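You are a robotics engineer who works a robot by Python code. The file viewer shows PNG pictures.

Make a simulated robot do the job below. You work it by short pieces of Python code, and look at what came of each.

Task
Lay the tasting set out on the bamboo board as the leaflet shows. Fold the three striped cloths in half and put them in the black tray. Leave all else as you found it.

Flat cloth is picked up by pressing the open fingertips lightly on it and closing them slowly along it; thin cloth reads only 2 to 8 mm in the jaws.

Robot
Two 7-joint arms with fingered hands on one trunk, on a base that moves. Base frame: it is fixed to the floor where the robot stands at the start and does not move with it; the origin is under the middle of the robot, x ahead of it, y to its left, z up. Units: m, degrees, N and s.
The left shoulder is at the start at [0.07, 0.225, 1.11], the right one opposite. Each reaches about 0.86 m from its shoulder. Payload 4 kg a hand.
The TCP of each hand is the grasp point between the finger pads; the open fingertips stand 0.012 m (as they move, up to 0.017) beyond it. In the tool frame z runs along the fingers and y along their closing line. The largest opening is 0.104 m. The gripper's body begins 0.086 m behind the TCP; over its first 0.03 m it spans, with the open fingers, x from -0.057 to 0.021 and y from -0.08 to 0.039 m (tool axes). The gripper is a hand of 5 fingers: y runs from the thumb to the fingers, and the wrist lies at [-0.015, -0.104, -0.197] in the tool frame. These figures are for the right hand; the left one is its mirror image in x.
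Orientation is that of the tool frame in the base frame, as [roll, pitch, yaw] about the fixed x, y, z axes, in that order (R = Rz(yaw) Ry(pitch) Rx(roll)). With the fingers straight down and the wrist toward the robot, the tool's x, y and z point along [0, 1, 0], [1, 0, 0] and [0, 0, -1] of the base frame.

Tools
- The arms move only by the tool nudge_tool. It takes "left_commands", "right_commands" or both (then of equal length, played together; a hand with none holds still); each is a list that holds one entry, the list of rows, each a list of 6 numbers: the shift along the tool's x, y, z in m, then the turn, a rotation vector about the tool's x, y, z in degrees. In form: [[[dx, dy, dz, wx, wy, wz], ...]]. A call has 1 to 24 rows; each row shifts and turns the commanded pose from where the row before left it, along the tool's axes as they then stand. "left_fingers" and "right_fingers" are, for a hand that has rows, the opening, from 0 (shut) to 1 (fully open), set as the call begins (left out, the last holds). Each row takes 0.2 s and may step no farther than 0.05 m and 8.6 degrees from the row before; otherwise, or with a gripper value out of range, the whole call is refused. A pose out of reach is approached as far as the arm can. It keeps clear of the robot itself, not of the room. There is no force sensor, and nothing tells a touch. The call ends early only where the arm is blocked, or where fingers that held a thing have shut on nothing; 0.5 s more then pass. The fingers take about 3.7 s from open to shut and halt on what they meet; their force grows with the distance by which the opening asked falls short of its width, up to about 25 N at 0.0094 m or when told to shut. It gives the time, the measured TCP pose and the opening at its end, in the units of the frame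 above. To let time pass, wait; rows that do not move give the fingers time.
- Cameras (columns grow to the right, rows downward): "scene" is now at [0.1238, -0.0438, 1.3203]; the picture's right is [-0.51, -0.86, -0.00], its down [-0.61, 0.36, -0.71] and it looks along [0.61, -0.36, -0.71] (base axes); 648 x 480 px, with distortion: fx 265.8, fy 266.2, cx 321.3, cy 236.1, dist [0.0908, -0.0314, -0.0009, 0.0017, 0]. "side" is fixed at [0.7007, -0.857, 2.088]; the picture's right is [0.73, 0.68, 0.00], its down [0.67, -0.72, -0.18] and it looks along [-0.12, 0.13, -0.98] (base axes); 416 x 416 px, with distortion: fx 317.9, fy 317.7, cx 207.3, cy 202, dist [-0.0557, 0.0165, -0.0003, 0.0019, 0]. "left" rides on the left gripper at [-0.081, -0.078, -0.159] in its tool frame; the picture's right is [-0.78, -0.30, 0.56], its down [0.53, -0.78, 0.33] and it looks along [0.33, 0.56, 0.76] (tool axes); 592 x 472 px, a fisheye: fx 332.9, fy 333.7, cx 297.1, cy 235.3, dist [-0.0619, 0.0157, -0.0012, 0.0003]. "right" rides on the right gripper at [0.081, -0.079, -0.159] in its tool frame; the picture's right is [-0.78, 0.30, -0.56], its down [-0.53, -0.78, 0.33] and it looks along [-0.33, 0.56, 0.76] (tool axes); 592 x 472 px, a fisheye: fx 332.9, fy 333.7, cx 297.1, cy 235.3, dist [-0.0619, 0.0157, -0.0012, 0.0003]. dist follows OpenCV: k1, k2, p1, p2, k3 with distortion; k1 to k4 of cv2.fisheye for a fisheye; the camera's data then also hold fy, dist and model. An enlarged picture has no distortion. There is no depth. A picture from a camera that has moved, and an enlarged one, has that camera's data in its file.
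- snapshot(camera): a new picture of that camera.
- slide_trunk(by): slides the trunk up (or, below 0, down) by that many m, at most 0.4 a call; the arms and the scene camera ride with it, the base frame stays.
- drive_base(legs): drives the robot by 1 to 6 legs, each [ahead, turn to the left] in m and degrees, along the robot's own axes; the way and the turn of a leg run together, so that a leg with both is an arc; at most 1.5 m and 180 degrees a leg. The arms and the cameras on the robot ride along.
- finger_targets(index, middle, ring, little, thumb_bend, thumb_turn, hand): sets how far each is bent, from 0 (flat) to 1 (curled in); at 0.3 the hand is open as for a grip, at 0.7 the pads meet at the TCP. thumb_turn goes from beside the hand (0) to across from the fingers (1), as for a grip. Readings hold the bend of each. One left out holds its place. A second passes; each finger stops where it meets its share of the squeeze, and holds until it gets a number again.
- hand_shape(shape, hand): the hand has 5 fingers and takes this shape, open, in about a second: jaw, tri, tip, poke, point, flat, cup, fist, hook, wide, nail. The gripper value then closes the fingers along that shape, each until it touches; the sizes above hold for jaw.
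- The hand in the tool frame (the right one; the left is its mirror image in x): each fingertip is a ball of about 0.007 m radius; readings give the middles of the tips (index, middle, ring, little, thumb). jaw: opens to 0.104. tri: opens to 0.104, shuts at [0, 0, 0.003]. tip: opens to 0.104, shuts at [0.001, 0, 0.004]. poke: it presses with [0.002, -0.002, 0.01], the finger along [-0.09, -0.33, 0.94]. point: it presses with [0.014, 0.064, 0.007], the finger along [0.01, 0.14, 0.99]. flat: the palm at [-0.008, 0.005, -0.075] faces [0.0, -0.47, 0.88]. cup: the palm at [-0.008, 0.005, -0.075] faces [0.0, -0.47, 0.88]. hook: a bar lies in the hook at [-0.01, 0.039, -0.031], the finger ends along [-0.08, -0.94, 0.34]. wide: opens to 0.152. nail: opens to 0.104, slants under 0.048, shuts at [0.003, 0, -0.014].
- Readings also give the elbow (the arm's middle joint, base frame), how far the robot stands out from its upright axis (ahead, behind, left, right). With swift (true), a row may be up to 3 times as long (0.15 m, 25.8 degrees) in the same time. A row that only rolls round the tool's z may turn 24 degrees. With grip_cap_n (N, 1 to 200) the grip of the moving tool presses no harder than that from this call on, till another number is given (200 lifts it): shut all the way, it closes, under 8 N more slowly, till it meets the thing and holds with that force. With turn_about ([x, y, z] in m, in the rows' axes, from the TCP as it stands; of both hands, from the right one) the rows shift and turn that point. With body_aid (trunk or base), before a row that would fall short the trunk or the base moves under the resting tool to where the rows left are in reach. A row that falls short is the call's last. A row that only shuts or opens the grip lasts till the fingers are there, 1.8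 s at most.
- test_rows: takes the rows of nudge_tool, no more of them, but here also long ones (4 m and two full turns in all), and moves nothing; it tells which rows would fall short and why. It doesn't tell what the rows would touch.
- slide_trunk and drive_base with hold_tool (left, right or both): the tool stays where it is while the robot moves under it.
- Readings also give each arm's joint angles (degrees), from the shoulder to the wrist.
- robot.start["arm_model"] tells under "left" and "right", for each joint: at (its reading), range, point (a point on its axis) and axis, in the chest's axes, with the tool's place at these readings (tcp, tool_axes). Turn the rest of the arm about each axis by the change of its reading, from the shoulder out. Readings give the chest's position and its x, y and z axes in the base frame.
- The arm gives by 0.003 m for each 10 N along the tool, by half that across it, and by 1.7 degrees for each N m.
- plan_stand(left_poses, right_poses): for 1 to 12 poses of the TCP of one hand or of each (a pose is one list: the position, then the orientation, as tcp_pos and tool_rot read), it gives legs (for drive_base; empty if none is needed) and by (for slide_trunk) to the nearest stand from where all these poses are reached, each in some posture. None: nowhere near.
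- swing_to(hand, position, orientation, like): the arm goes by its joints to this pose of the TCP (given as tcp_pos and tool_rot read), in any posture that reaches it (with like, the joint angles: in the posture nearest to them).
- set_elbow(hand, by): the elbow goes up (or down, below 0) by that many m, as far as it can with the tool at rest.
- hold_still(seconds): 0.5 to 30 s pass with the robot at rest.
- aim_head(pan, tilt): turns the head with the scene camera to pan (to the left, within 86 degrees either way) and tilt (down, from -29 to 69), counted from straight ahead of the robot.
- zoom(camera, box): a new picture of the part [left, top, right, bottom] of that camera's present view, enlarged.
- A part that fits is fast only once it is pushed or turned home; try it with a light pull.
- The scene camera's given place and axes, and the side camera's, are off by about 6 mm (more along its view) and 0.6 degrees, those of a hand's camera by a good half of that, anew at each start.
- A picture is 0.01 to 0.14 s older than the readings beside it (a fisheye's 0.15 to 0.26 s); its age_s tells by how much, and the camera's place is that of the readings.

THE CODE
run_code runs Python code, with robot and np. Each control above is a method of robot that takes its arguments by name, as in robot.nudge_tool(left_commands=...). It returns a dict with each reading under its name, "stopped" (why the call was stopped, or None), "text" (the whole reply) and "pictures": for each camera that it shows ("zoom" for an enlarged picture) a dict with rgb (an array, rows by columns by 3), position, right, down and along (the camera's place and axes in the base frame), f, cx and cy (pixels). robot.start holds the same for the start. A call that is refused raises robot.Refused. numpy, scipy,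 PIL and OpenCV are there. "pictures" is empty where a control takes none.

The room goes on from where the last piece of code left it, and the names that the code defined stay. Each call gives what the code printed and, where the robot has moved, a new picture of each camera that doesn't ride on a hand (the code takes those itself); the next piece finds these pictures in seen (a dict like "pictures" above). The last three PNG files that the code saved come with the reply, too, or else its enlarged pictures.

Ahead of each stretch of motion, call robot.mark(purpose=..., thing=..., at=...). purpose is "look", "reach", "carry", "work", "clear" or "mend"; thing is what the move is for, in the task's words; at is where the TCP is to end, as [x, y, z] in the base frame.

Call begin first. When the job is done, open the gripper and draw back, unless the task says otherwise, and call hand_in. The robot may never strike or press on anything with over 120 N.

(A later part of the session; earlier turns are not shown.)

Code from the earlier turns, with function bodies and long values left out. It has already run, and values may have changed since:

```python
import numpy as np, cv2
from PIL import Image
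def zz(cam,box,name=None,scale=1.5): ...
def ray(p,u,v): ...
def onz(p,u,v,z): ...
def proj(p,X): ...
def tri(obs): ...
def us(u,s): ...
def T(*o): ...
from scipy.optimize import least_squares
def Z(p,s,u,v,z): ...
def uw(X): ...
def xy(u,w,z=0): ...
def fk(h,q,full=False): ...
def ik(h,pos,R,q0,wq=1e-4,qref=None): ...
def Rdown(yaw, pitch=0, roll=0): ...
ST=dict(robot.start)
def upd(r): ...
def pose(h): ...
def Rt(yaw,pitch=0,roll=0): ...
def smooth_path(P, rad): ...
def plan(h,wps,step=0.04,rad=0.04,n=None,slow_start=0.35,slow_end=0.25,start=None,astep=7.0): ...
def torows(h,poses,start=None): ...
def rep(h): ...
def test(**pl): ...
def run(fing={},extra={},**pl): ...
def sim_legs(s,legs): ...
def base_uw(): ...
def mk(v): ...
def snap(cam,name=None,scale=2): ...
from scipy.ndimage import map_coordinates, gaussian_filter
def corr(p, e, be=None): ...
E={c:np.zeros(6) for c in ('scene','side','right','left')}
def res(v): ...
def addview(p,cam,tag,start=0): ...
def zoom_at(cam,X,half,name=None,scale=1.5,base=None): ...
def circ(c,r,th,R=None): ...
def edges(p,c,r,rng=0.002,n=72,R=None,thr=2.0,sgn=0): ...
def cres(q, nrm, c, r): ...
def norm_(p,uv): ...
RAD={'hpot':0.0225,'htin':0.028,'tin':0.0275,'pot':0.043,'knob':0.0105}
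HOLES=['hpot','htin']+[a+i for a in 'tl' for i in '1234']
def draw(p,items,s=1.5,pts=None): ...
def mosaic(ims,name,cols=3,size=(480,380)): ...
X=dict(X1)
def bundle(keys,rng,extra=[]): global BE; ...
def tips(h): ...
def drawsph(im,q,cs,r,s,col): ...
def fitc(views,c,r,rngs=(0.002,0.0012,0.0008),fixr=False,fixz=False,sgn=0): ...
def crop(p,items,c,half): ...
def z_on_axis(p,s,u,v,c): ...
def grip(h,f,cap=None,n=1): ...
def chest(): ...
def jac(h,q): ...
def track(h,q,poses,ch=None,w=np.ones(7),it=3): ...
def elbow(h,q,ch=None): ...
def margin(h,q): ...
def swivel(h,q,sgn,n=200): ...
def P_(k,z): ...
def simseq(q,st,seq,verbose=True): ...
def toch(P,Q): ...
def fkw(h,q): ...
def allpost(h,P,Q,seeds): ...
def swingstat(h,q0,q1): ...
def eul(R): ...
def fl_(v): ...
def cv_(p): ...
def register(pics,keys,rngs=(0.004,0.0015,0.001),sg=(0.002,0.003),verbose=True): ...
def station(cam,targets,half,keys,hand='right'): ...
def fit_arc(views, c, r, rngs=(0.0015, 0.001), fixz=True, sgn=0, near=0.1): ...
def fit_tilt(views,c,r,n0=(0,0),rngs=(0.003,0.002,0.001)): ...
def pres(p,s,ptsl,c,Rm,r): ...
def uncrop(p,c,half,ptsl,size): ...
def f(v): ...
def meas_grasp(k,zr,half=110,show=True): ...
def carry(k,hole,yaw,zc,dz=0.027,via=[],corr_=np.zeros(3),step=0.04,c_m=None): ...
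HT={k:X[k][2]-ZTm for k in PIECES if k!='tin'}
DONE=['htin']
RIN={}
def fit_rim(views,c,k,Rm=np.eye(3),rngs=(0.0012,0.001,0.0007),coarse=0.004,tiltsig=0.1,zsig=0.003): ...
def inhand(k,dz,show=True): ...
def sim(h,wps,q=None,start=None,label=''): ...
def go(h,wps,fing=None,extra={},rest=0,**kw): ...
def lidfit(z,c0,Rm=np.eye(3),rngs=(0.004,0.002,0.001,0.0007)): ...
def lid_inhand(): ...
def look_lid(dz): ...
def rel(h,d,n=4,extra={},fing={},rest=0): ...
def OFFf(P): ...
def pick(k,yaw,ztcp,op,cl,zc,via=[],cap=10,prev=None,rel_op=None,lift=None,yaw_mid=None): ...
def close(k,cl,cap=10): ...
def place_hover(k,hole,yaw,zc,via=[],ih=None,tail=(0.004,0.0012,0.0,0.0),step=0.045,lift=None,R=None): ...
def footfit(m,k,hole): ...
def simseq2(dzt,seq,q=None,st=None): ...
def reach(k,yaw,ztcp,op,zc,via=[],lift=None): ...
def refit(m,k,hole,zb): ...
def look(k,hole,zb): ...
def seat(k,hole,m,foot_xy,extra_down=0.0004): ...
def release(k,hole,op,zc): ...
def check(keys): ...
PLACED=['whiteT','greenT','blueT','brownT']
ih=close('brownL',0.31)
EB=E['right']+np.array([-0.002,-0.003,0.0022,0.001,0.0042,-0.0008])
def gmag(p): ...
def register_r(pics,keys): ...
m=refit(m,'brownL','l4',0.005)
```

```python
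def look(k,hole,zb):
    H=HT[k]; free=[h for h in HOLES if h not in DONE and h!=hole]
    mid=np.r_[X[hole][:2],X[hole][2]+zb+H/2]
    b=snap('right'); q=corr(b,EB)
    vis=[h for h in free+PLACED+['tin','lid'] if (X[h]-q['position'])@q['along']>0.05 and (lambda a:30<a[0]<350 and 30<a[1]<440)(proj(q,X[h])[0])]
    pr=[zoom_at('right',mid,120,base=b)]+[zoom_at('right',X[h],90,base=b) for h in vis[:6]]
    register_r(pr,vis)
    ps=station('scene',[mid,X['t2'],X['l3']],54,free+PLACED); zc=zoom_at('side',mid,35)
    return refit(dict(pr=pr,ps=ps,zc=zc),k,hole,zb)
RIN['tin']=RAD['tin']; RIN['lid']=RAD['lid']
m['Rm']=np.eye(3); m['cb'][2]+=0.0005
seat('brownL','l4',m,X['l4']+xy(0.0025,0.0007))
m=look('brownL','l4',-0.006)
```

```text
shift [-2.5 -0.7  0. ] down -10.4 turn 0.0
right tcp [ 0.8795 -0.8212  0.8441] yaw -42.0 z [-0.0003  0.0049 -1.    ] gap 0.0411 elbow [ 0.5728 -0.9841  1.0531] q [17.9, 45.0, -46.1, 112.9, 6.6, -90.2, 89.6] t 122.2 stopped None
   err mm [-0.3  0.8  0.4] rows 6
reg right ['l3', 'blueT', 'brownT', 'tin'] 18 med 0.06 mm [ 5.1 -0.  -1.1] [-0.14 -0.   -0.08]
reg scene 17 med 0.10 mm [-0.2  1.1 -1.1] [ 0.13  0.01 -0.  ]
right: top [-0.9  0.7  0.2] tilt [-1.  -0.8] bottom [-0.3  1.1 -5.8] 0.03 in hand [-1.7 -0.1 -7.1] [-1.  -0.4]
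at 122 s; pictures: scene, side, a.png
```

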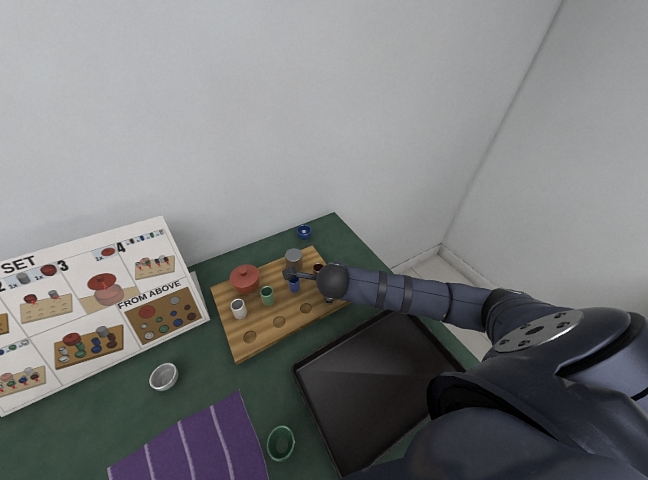

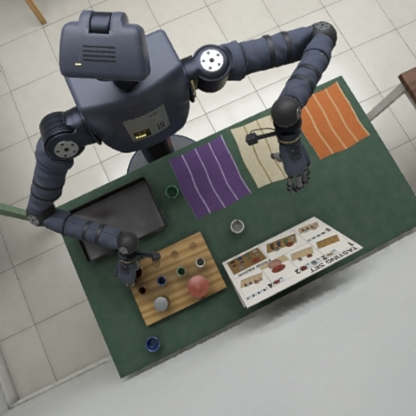

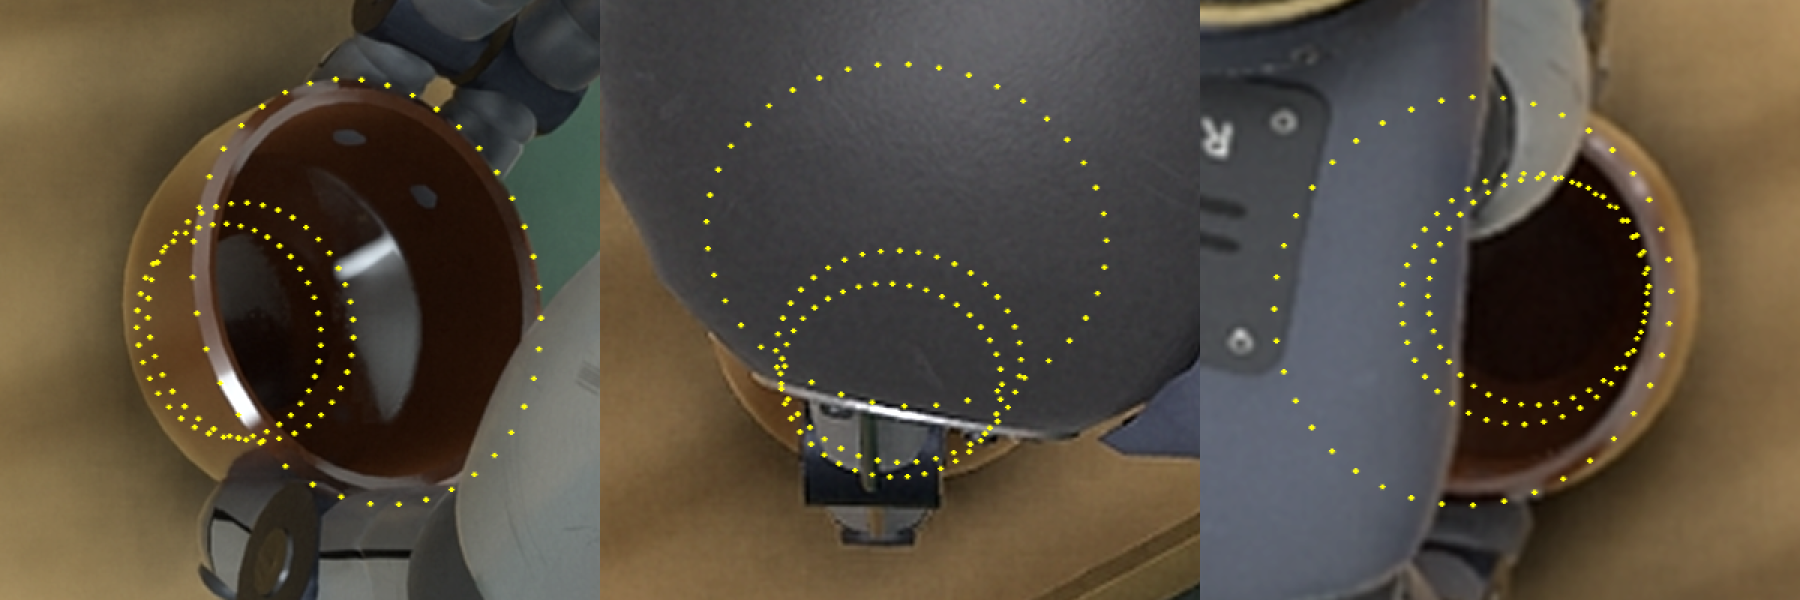

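```python
def check(keys):
    free=[h for h in HOLES if h not in DONE]
    ps=station('scene',[X['t1'],X['t3'],X['l2']],54,free+['tin','lid']); ims=[]
    for k,hole in keys:
        c0=np.r_[X[hole][:2],X[hole][2]-0.006+HT[k]]; z=zoom_at('scene',c0,54); z['e']=ps[0]['e']; zc=zoom_at('side',c0,35)
        c,Rm,e=fit_rim([z,zc],c0,k,coarse=0.002); print(k,'rim off',(uw(c-c0)*1000).round(1),'tilt',np.degrees(uw(Rm[:,2])[:2]).round(1),'%.2f'%e)
        if e<0.2: X[k]=c
        ims+=[crop(p_,[(c,RAD[k],Rm)],c0-[0,0,.015],0.05) for p_ in (z,zc)]
    return ims
release('brownL','l4',0.65,0.915)
zs,zr=reach('blueL',-15,0.8275,0.70,0.90,lift=0.92)
ims=check([('brownL','l4')])
mosaic(ims+[zr['rgb']],'a.png',3,(450,450))
```

```text
right tcp [ 0.8794 -0.8212  0.8439] yaw -42.0 z [-0.0003  0.0049 -1.    ] gap 0.0684 elbow [ 0.5728 -0.9841  1.0531] q [17.8, 45.0, -46.1, 112.9, 6.7, -90.2, 89.6] t 123.7 stopped None
   tips [[0.0094, 0.0411, 0.0046], [-0.0095, 0.0394, 0.0041], [-0.0002, -0.0422, 0.003]] [0.44, 0.44, 0.97, 0.97, 0.43, 0.99]
right tcp [ 1.1494 -0.8804  0.8281] yaw -15.2 z [-0.0001 -0.0072 -1.    ] gap 0.0732 elbow [ 0.7443 -0.87    1.106 ] q [53.3, 21.6, -44.3, 34.7, 30.4, -43.1, 27.5] t 126.7 stopped None
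   err mm [ 0.3 -0.9  0.6] rows 13
reg scene 11 med 0.01 mm [-0.5  0.4 -0.7] [0.08 0.03 0.  ]
brownL rim off [-0.5  1.3  0.1] tilt [-0.4 -0.2] 0.16
at 127 s; pictures: scene, side, a.png
```

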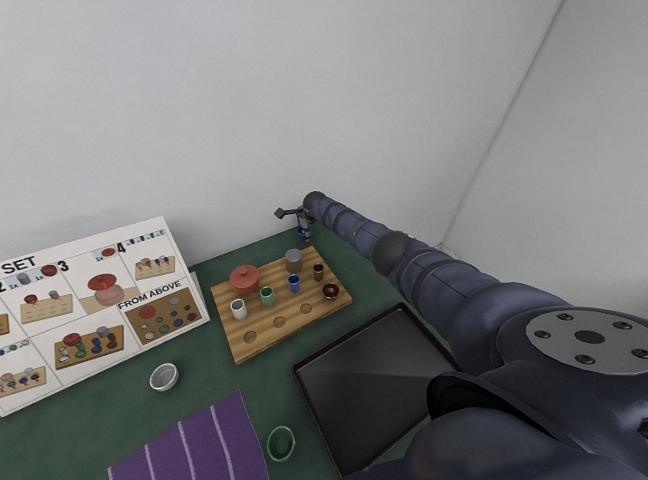

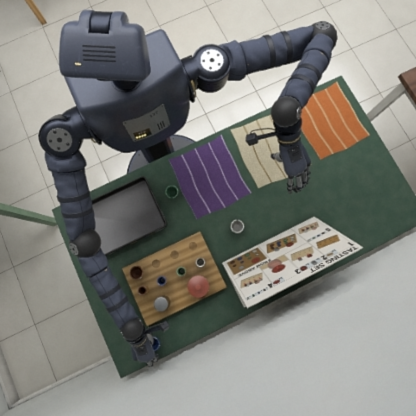

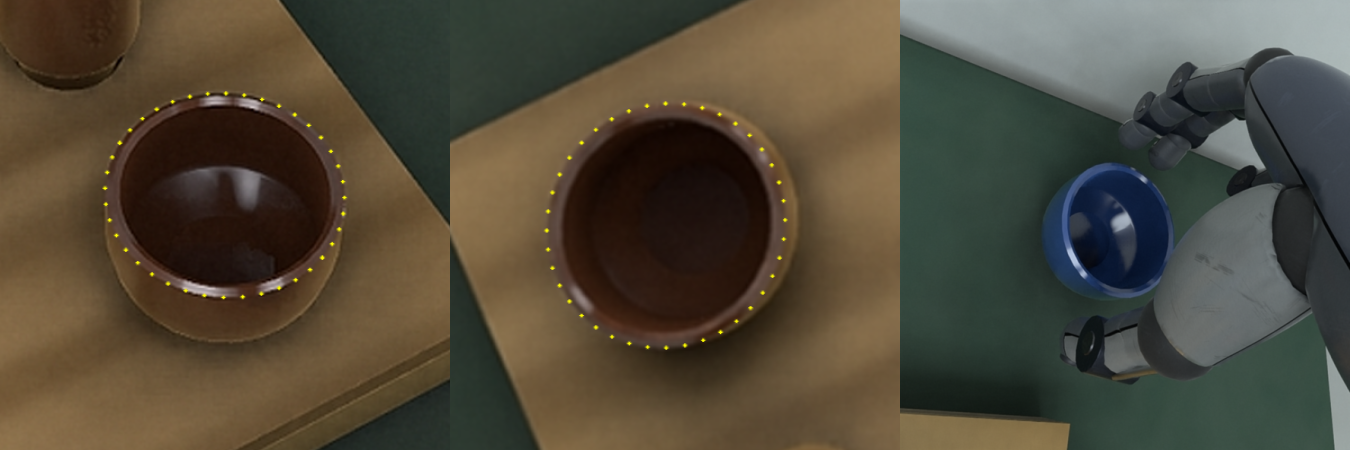

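```python
PLACED.append('brownL')
ih=close('blueL',0.31)
if 0.036<ST['right_finger_gap']<0.05:
    place_hover('blueL','l3',42,0.925,ih=(ih[0],np.array([0,0,-1.])))
    m=look('blueL','l3',0.005); ff=footfit(m,'blueL','l3')
```

```text
right tcp [ 1.1492 -0.8802  0.8278] yaw -15.2 z [-0.0001 -0.0072 -1.    ] gap 0.042 elbow [ 0.7443 -0.87    1.106 ] q [53.2, 21.6, -44.4, 34.8, 30.3, -43.1, 27.7] t 128.2 stopped None
   tips [[0.0098, 0.028, 0.0041], [-0.0089, 0.0258, 0.0033], [0.0001, -0.0314, 0.0034]] [0.54, 0.56, 0.98, 0.99, 0.53, 1.0]
in hand [-1.   0.5 -7.2] tilt [1.8 0.1] 0.07
right tcp [ 0.8819 -0.7435  0.8549] yaw 42.2 z [ 0.0027  0.0048 -1.    ] gap 0.0414 elbow [ 0.5806 -1.0239  1.106 ] q [24.9, 55.5, -51.3, 108.8, 52.8, -44.9, 1.5] t 132.2 stopped None
   err mm [-0.5 -0.9  0.1] rows 19
   tips [[0.0098, 0.028, 0.0041], [-0.0089, 0.0258, 0.0033], [-0.0005, -0.0318, 0.0024]]
reg right ['l1', 'l2', 'whiteT', 'greenT', 'brownL'] 19 med 0.06 mm [-3.4 -4.1 -0.8] [-0.11  0.08 -0.13]
reg scene 17 med 0.09 mm [ 0.1  1.9 -1.6] [ 0.21 -0.    0.04]
right: top [-2.8 -2.8  0.1] tilt [0.1 1. ] bottom [-2.8 -3.4  5.1] 0.06 in hand [-1.4 -0.1 -7. ] [0.8 1. ]
foot right [-3.  -4.8  6.3] 0.25
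foot scene [-4.4 -2.8  6.3] 0.12
at 132 s; pictures: scene, side, a.png, b.png
```

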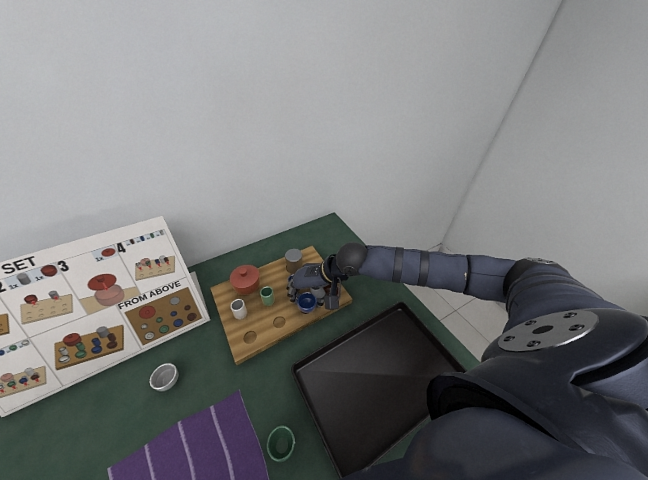

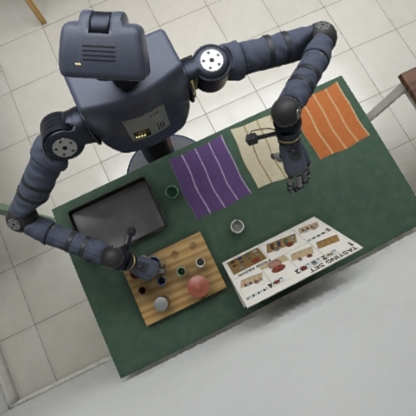

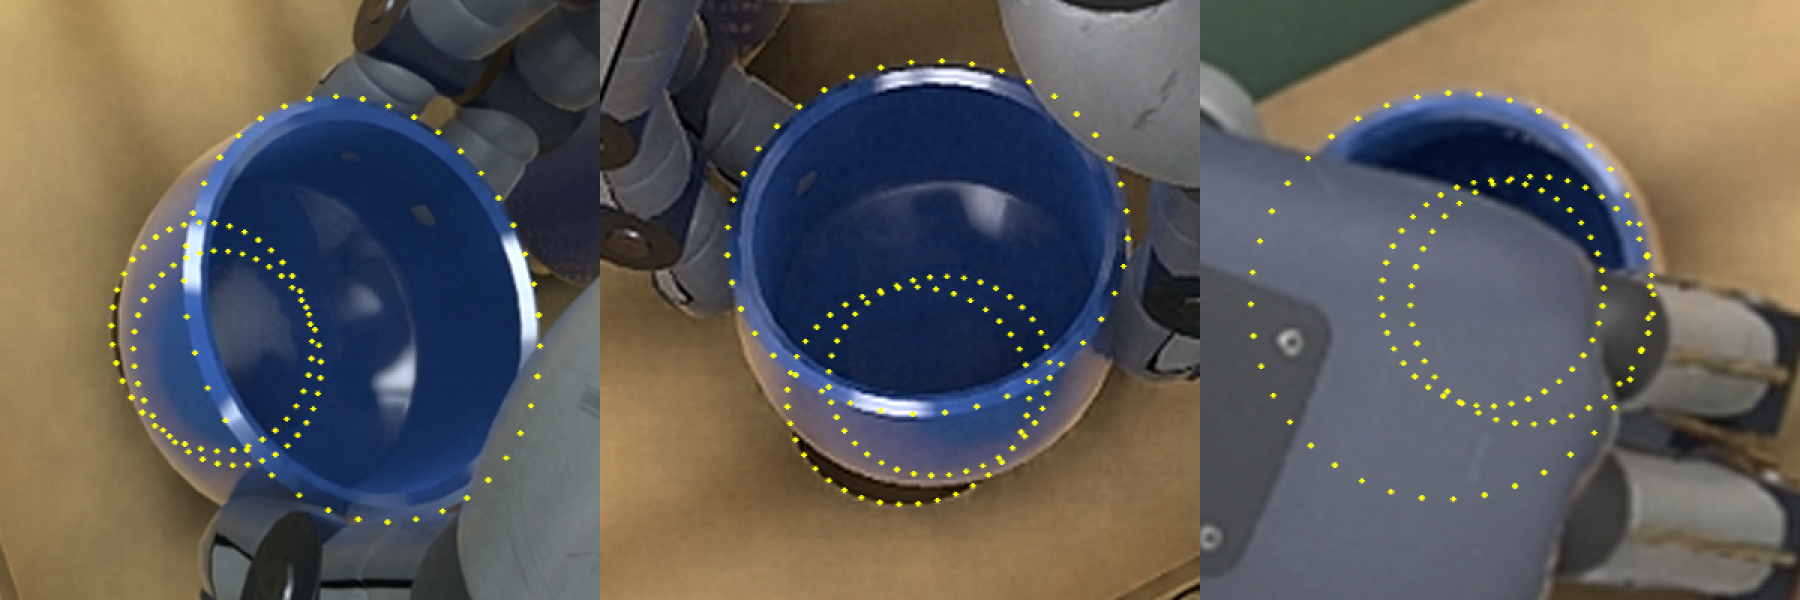

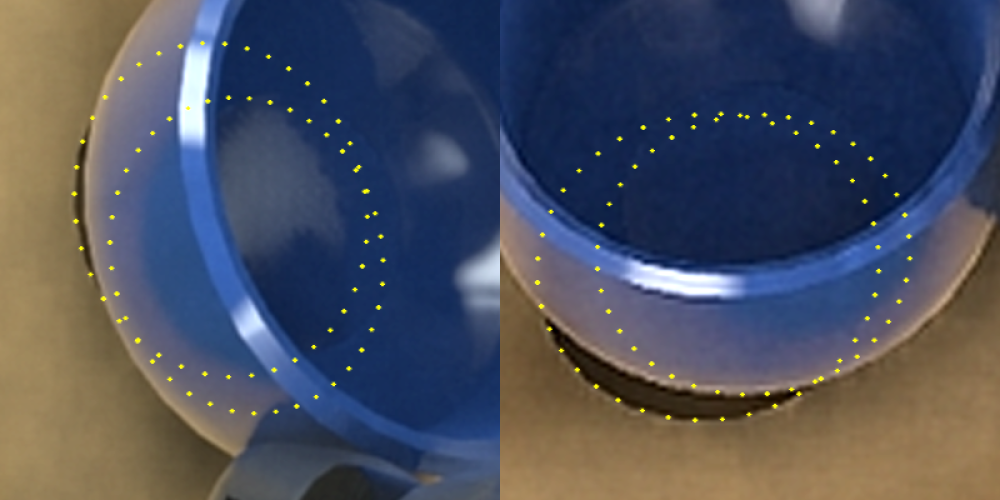

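```python
m['Rm']=np.eye(3)
seat('blueL','l3',m,X['l3']+xy(-0.0029,-0.0030))
m=look('blueL','l3',-0.006)
p,R=pose('right')
for yaw in (20,42,60):
    g=np.r_[(X['greenL']+OFFf(X['greenL']))[:2],0.8275]; h_=np.r_[X['l2'][:2],0.845]
    wp=[(np.r_[p[:2],0.895],None),(np.r_[g[:2],0.875],Rt(yaw)),(g,None)]
    q1=sim('right',wp,label=yaw)
    sim('right',[(np.r_[g[:2],0.865],None),(np.r_[h_[:2],0.885],Rt(42)),(h_,None)],q=q1,start=(g,Rt(yaw)),label='   to l2')
    print('   ',robot.test_rows(right_commands=[torows('right',plan('right',wp))])['text'].split('\n')[0][:250])
```

```text
shift [2.9 3.  0. ] down -10.5 turn 0.0
right tcp [ 0.885  -0.7409  0.8447] yaw 42.2 z [ 0.0027  0.0048 -1.    ] gap 0.0414 elbow [ 0.5829 -1.0187  1.1   ] q [24.8, 54.1, -51.8, 106.9, 52.1, -44.1, 0.8] t 133.7 stopped None
   err mm [ 0.2 -0.4  0.3] rows 7
reg right ['l1', 'l2', 'whiteT', 'greenT', 'brownL'] 18 med 0.07 mm [-3.4 -3.9 -1.2] [-0.14  0.08 -0.16]
reg scene 16 med 0.10 mm [ 1.3  2.5 -1.6] [ 0.25 -0.09  0.05]
right: top [ 0.4 -0.1  0.6] tilt [0.1 0.9] bottom [ 0.4 -0.7 -5.4] 0.08 in hand [-1.5  0.1 -7.1] [0.8 1. ]
20 err 0.0000 [ -6.  30. -69. 131. -24. -78.  53.] el [ 0.46 -0.91  0.99] margin j4 5 q2max 57
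   to l2 err 0.0000 [ 27.  43. -54. 108.  40. -52.  10.] el [ 0.61 -0.97  1.06] margin j4 7 q2max 45
    right hand would fall short: row 9 (row 9: the arm would meet the robot's body; short by 0.007 m and 1.0 degrees; another posture of the arm reaches the last pose; with body_aid the robot looks for a place from which the rows are in reach)
42 err 0.0000 [ -1.  36. -68. 132.  -7. -66.  34.] el [ 0.49 -0.94  1.  ] margin j4 5 q2max 57
   to l2 err 0.0000 [ 27.  43. -54. 108.  40. -52.  10.] el [ 0.61 -0.97  1.06] margin j4 7 q2max 45
    every row is in reach
60 err 0.0000 [  6.  40. -68. 131.  10. -59.  16.] el [ 0.52 -0.96  1.02] margin j4 6 q2max 57
   to l2 err 0.0000 [ 26.  43. -53. 108.  40. -53.   9.] el [ 0.61 -0.97  1.06] margin j4 8 q2max 45
    every row is in reach
at 134 s; pictures: scene, side, a.png
```

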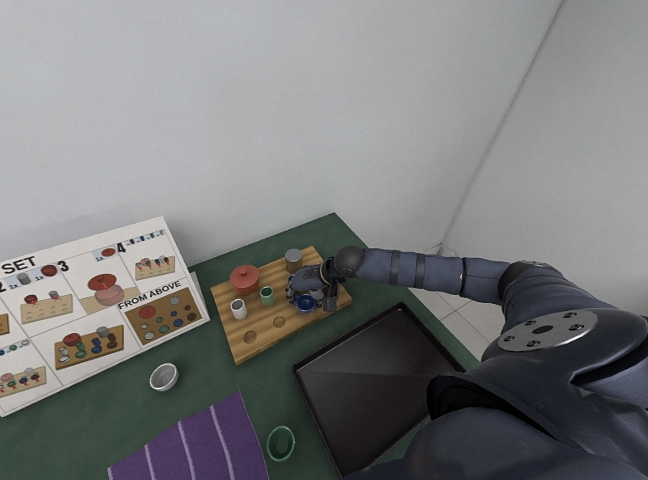

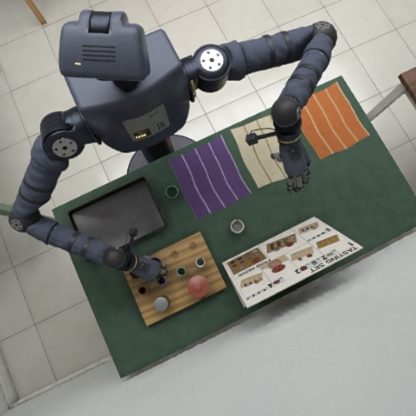

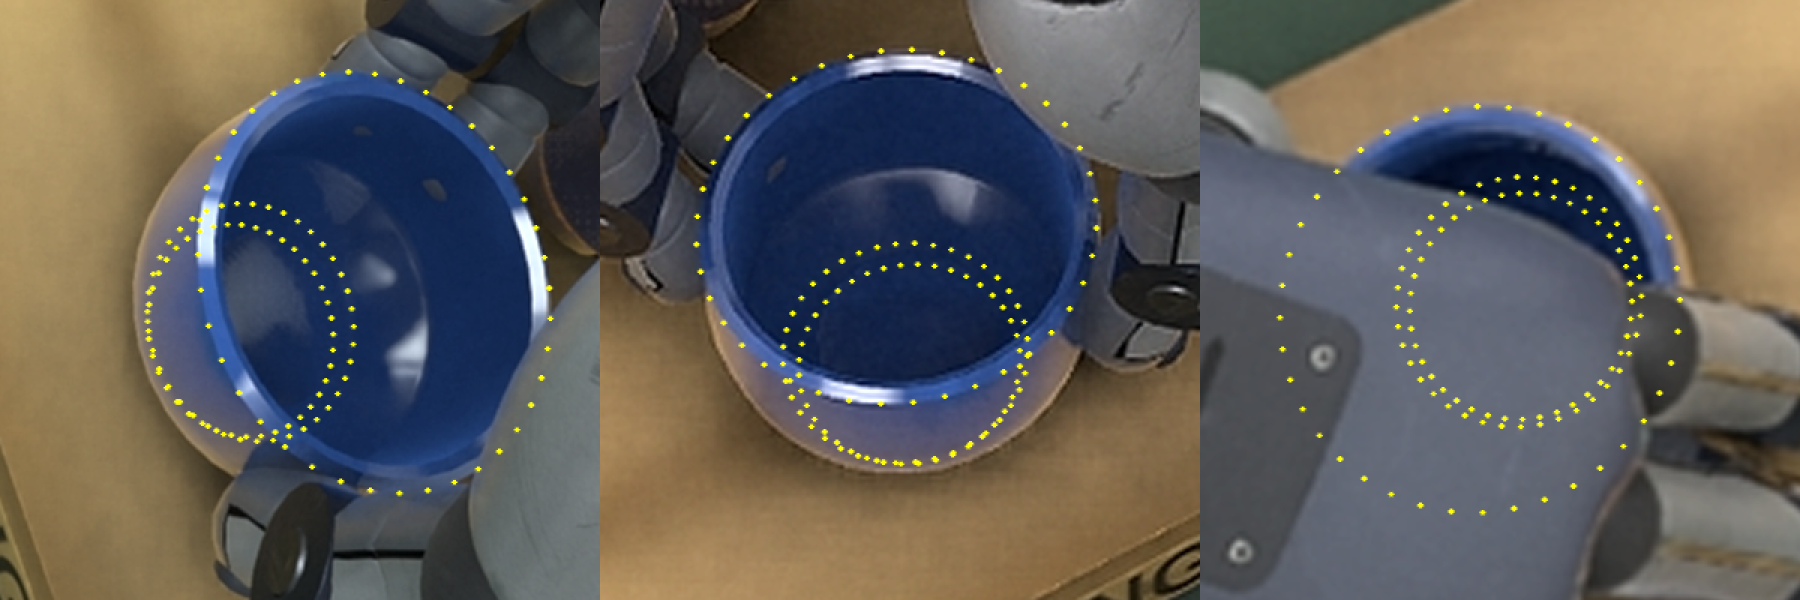

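```python
OFFf0=OFFf
def OFFf(P): return OFFf0(P)+xy(-0.0013,0.003)
BT=np.array([0.0036,-0.0017,0]); CEN=np.array([0.001,-0.0007,0])
release('blueL','l3',0.65,0.895)
zs,zr=reach('greenL',45,0.8275,0.72,0.875,lift=0.90)
ims=check([('blueL','l3')])
mosaic(ims+[zr['rgb']],'a.png',3,(450,450))
```

```text
right tcp [ 0.885  -0.7408  0.8447] yaw 42.2 z [ 0.0027  0.0048 -1.    ] gap 0.0669 elbow [ 0.5829 -1.0187  1.1   ] q [24.8, 54.1, -51.8, 107.0, 52.1, -44.1, 0.8] t 135.2 stopped None
   tips [[0.0098, 0.0411, 0.0032], [-0.0085, 0.0407, 0.0044], [-0.0002, -0.042, 0.0029]] [0.44, 0.44, 0.97, 0.97, 0.45, 0.99]
right tcp [ 0.6517 -0.5604  0.8264] yaw 44.9 z [ 0.0012 -0.0012 -1.    ] gap 0.0744 elbow [ 0.4952 -0.941   1.004 ] q [0.5, 36.3, -68.3, 131.5, -5.3, -64.9, 31.6] t 138.0 stopped None
   err mm [-0.8  0.3 -1.1] rows 12
reg scene 9 med 0.00 mm [ 0.1  0.4 -0.4] [ 0.06 -0.01  0.04]
blueL rim off [-0.  -0.4 -0.3] tilt [-0.2 -0.1] 0.11
at 138 s; pictures: scene, side, a.png
```

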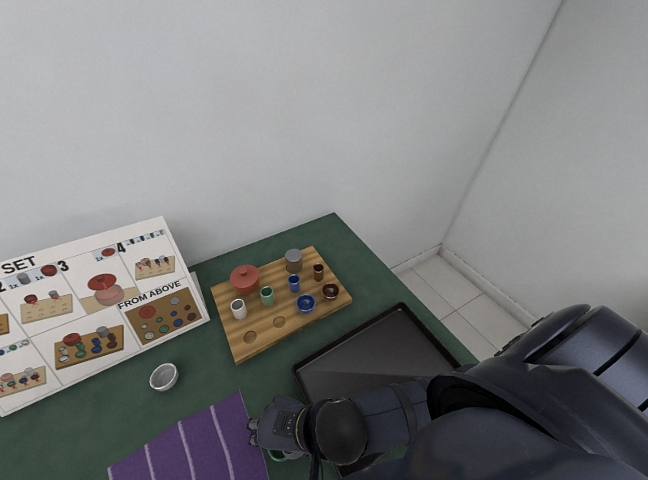

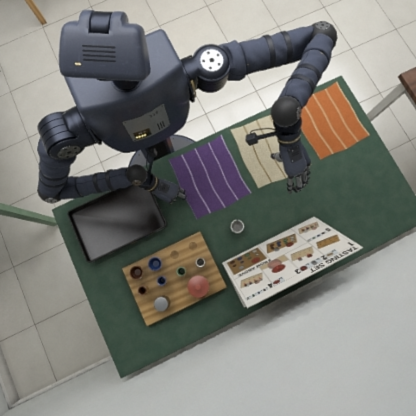

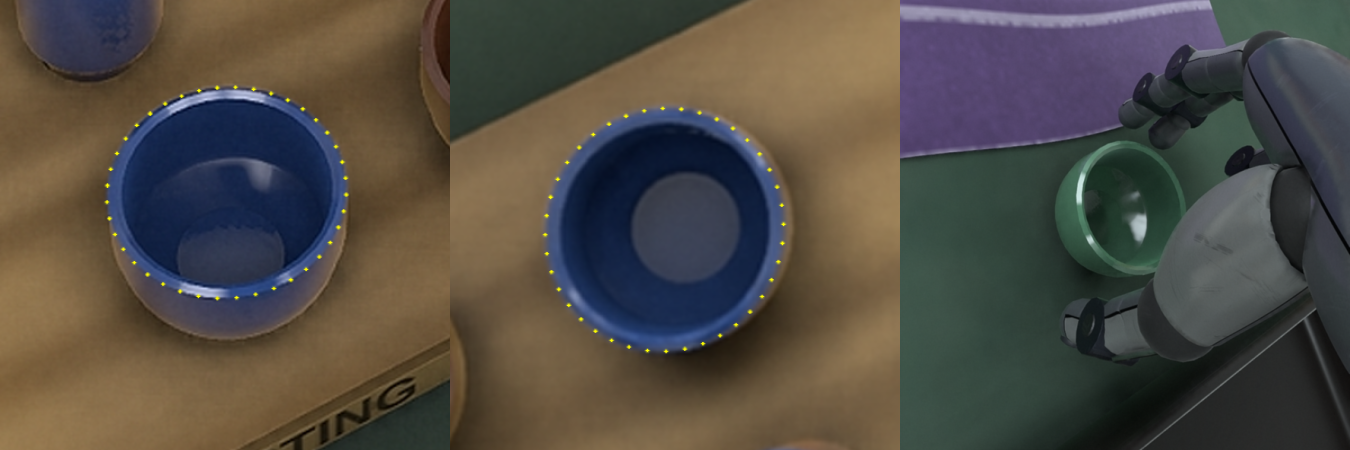

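```python
PLACED.append('blueL')
ih=close('greenL',0.31)
if 0.036<ST['right_finger_gap']<0.05:
    place_hover('greenL','l2',42,0.89,ih=(ih[0]+BT,np.array([0,0,-1.])),lift=0.87)
    m=look('greenL','l2',0.005)
```

```text
right tcp [ 0.6519 -0.5607  0.8262] yaw 44.9 z [ 0.  0. -1.] gap 0.0417 elbow [ 0.4952 -0.941   1.005 ] q [0.5, 36.4, -68.2, 131.5, -5.2, -64.8, 31.6] t 139.5 stopped None
   tips [[0.0093, 0.0267, 0.0039], [-0.0088, 0.0282, 0.0038], [-0.0003, -0.0297, 0.0027]] [0.55, 0.54, 0.98, 0.99, 0.55, 1.0]
in hand [ -4.6   0.8 -10.8] tilt [ 0.6 -0.8] 0.07
right tcp [ 0.8838 -0.6575  0.8534] yaw 42.3 z [-0.0012  0.0013 -1.    ] gap 0.0411 elbow [ 0.6096 -0.971   1.058 ] q [26.3, 42.2, -52.7, 109.4, 39.7, -54.7, 10.5] t 142.3 stopped None
   err mm [0.4 0.9 0.2] rows 13
   tips [[0.0093, 0.0267, 0.0039], [-0.0091, 0.0268, 0.0048], [-0.0003, -0.0297, 0.0027]]
reg right ['l1', 'whiteT', 'blueL'] 8 med 0.06 mm [-3.2 -3.2 -0.7] [-0.06  0.03 -0.09]
reg scene 11 med 0.21 mm [36.8 30.4  3.4] [ 2.03 -2.61  1.53]
right: top [0.7 1.8 3. ] tilt [-0.2 -0.6] bottom [0.8 2.2 8. ] 0.04 in hand [ -4.7   0.7 -11.1] [-0.2 -0.5]
at 142 s; pictures: scene, side, b.png, a.png
```

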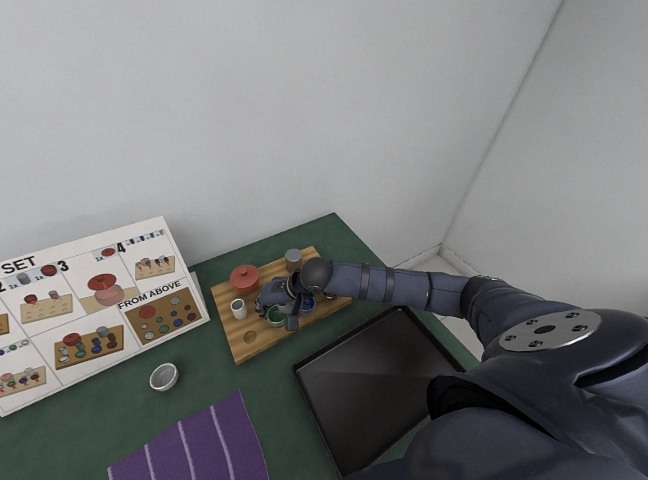

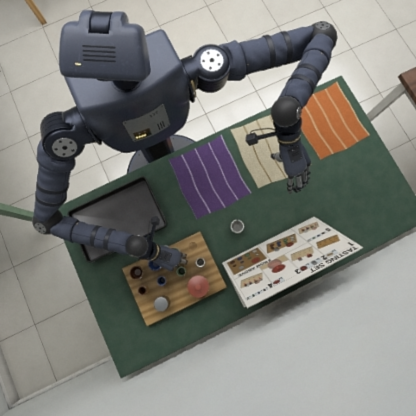

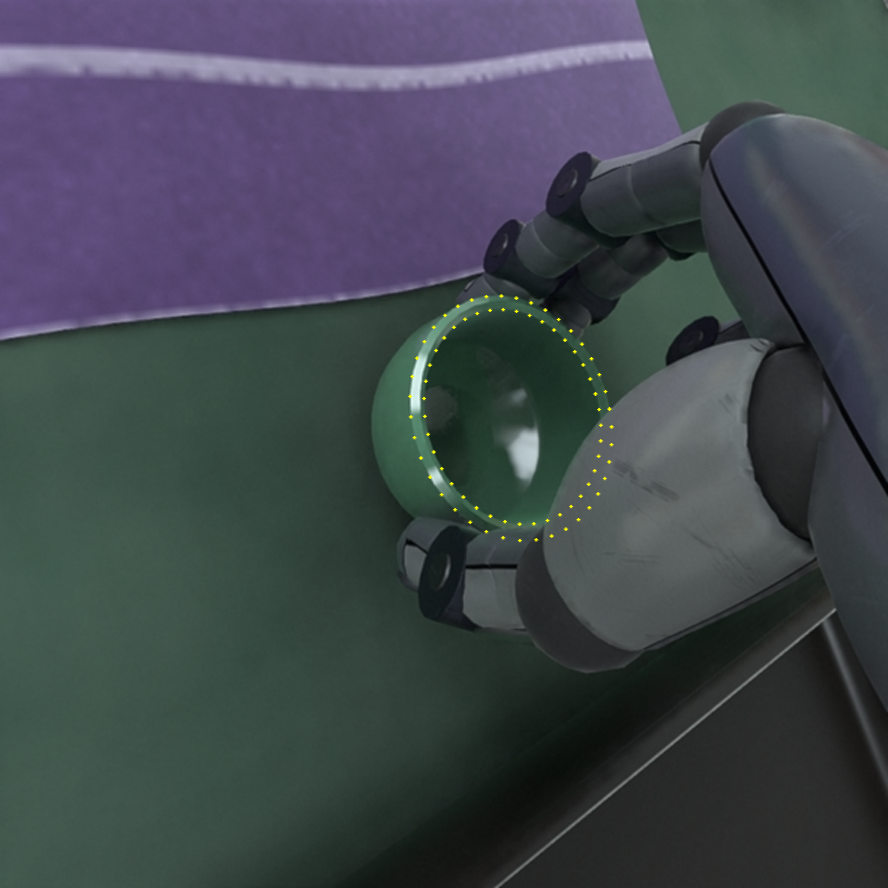

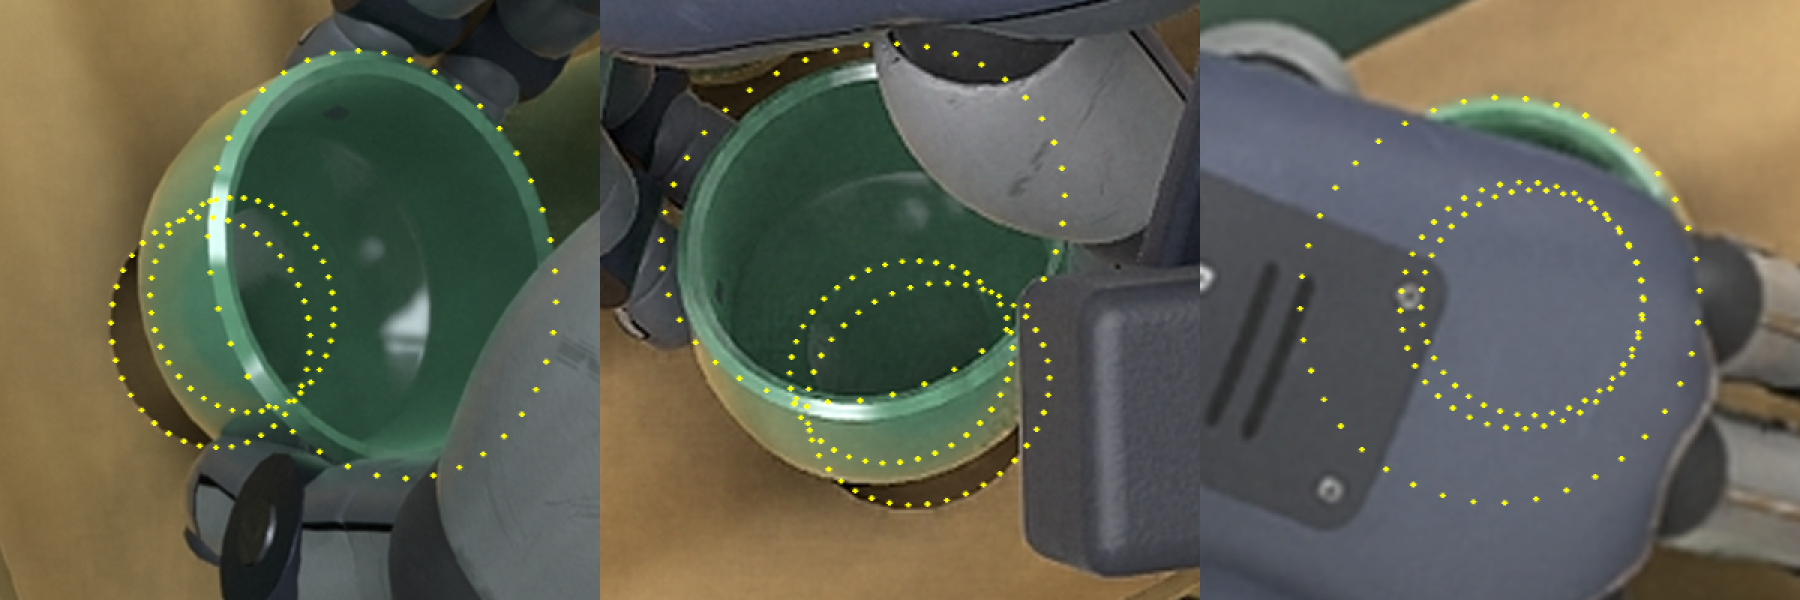

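```python
ESC=E['scene']+np.array([-0.0003,-0.0006,-0.0005,0,0.0002,-0.0003])
z=dict(m['ps'][0]); z['e']=ESC
c3,Rm3,e=fit_rim([z],m['c'],'greenL',coarse=0.003,zsig=0.0003,tiltsig=0.02); print((uw(c3-m['c'])*1000).round(1),e)
Image.fromarray(crop(z,[(m['c'],RAD['greenL']),(X['l2'],RAD['l2'])],m['c']-[0,0,.02],0.04)).save('a.png')
_station=station
def station(cam,targets,half,keys,hand='right'):
    b=snap(cam); pics=[zoom_at(cam,t,half,base=b) for t in targets]
    for p_ in pics: p_['e']=ESC
    return pics
```

```text
[-0.5 -0.5 -0. ] 0.08016261379642703
at 142 s; pictures: a.png
```

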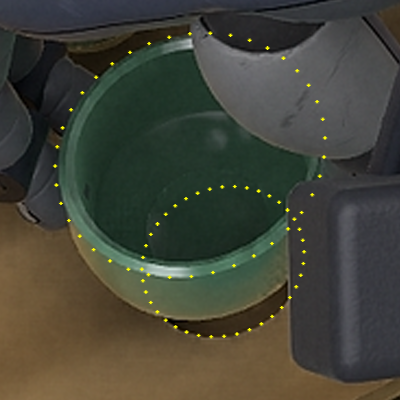

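```python
m['Rm']=np.eye(3)
seat('greenL','l2',m,X['l2']+xy(0.0006,0.0018),extra_down=0.0007)
m=look('greenL','l2',-0.006)
if m['cb'][2]-X['l2'][2]<-0.004:
    release('greenL','l2',0.65,0.90)
    zs,zr=reach('whiteL',42,0.8275,0.72,0.89,lift=0.915)
    ims=check([('greenL','l2')])
    mosaic(ims+[zr['rgb']],'b.png',3,(450,450))
```

```text
shift [-0.6 -1.8  0. ] down -13.7 turn 0.0
right tcp [ 0.8835 -0.6595  0.8403] yaw 42.2 z [ 0.0001  0.0025 -1.    ] gap 0.0411 elbow [ 0.6057 -0.9693  1.055 ] q [25.4, 41.9, -53.1, 107.6, 39.2, -52.7, 9.7] t 143.6 stopped None
   err mm [ 0.3 -0.2  0.6] rows 6
reg right ['l1'] 2 med 0.03 mm [-2.8 -4.  -1.3] [-0.06 -0.01 -0.02]
right: top [ 0.4 -1.2  0.5] tilt [-0.2 -0.8] bottom [ 0.6 -0.7 -5.5] 0.04 in hand [ -4.7   0.4 -11.4] [-0.4 -0.6]
right tcp [ 0.8834 -0.6596  0.8396] yaw 42.2 z [-0.0012  0.0013 -1.    ] gap 0.0675 elbow [ 0.6057 -0.9693  1.055 ] q [25.4, 41.9, -53.1, 107.6, 39.1, -52.6, 9.7] t 145.1 stopped None
   tips [[0.0087, 0.0415, 0.0037], [-0.0091, 0.0416, 0.0042], [0.0007, -0.0416, 0.0036]] [0.44, 0.44, 0.95, 0.97, 0.44, 0.99]
right tcp [ 0.8962 -0.3884  0.8262] yaw 42.2 z [-0.0039 -0.0035 -1.    ] gap 0.0741 elbow [ 0.6855 -0.7447  1.018 ] q [35.7, 0.3, -66.8, 79.6, 17.6, -60.6, 25.7] t 147.9 stopped None
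   err mm [ 0.7  0.3 -1.3] rows 12
greenL rim off [ 0.1 -1.   0.1] tilt [-0.7  1.1] 0.15
at 148 s; pictures: scene, side, a.png, b.png
```

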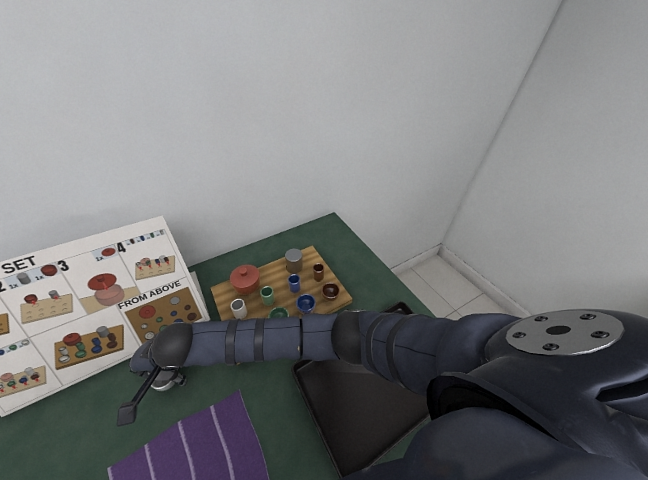

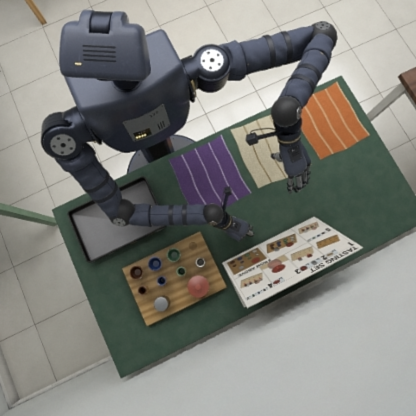

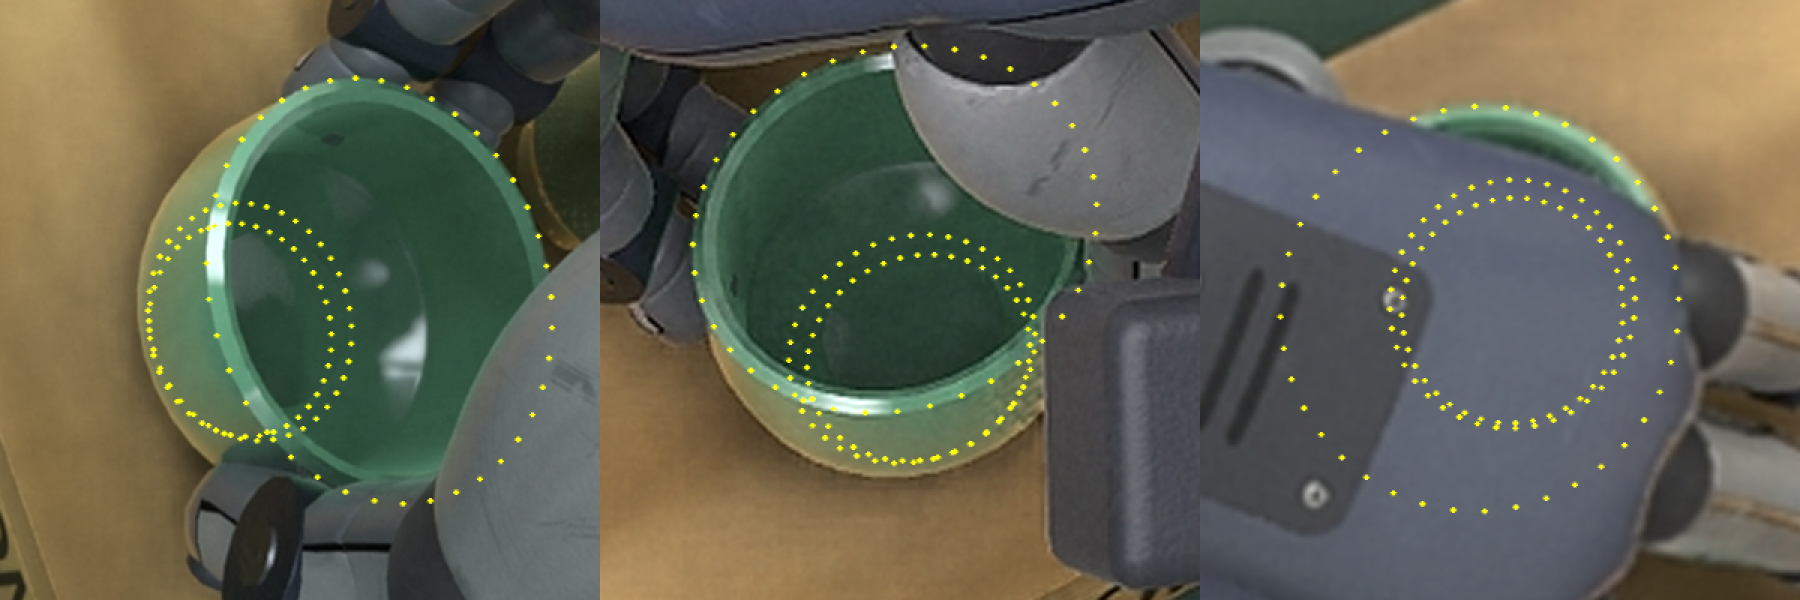

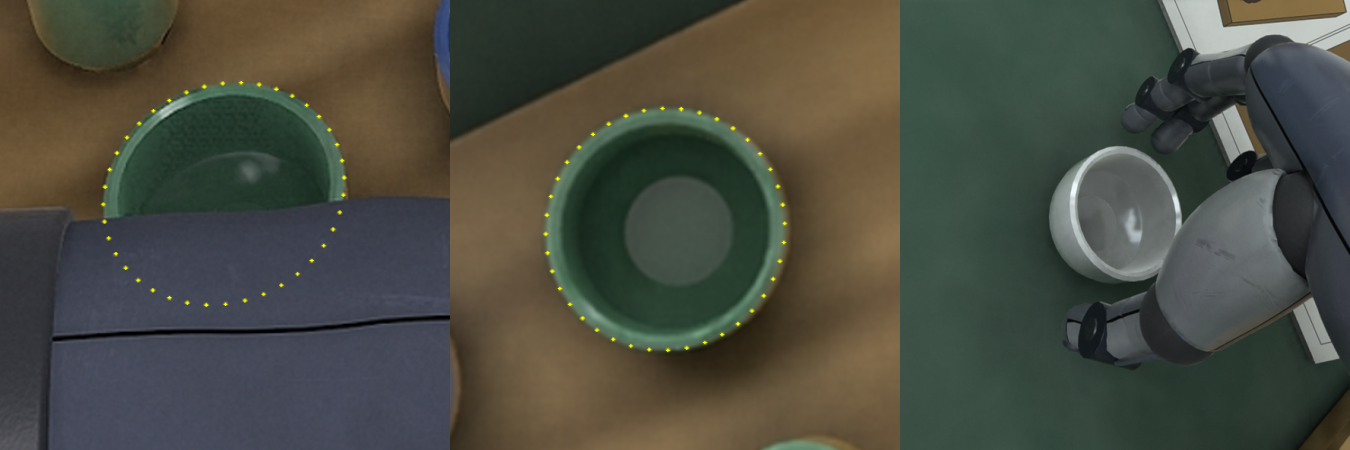

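```python
PLACED.append('greenL')
def look2(k,hole,zb):
    H=HT[k]; mid=np.r_[X[hole][:2],X[hole][2]+zb+H/2]
    z=zoom_at('right',mid,120); q0=corr(z,EB); M=np.array([q0['right'],q0['down'],q0['along']]); e=EB.copy(); e[:3]+=M@xy(-0.0031,-0.0036,-0.001); z['e']=e
    ps=station('scene',[mid],54,[]); zc=zoom_at('side',mid,35)
    m=refit(dict(pr=[z],ps=ps,zc=zc),k,hole,zb)
    for nm,v in (('scene',[ps[0]]),('side',[zc])):
        c3,Rm3,e=fit_rim(v,m['c'],k,coarse=0.002,zsig=0.0002,tiltsig=0.005); print(nm,(uw(c3-X[hole])*1000).round(1)[:2],'%.2f'%e)
    return m
ih=close('whiteL',0.31)
if 0.036<ST['right_finger_gap']<0.05:
    place_hover('whiteL','l1',42,0.885,ih=(ih[0]+BT,np.array([0,0,-1.])))
    m=look2('whiteL','l1',0.005)
```

```text
right tcp [ 0.8961 -0.3887  0.8264] yaw 42.2 z [-0.0039 -0.0035 -1.    ] gap 0.0411 elbow [ 0.6855 -0.7447  1.018 ] q [35.7, 0.4, -66.8, 79.7, 17.6, -60.6, 25.8] t 149.4 stopped None
   tips [[0.0101, 0.0271, 0.003], [-0.0083, 0.027, 0.0037], [0.0, -0.0304, 0.0031]] [0.54, 0.55, 0.98, 1.0, 0.54, 1.0]
in hand [ -2.    0.4 -10.1] tilt [ 0.  -0.5] 0.08
right tcp [ 0.8854 -0.5805  0.8536] yaw 41.8 z [ 0.0023 -0.0026 -1.    ] gap 0.0411 elbow [ 0.6397 -0.9155  1.033 ] q [29.7, 30.8, -57.8, 106.7, 30.3, -60.6, 18.1] t 152.0 stopped None
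   err mm [-1.3 -0.6  0.2] rows 12
   tips [[0.0101, 0.0271, 0.003], [-0.0083, 0.027, 0.0037], [0.0, -0.0304, 0.0031]]
right: top [-0.9 -0.7  1.5] tilt [-0.2 -0.5] bottom [-0.8 -0.4  6.5] 0.09 in hand [ -2.2   0.2 -10.2] [-0.5 -0.4]
scene [-1.2 -0.1] 0.09
side [-1. -0.] 0.30
at 152 s; pictures: scene, side, b.png, a.png
```

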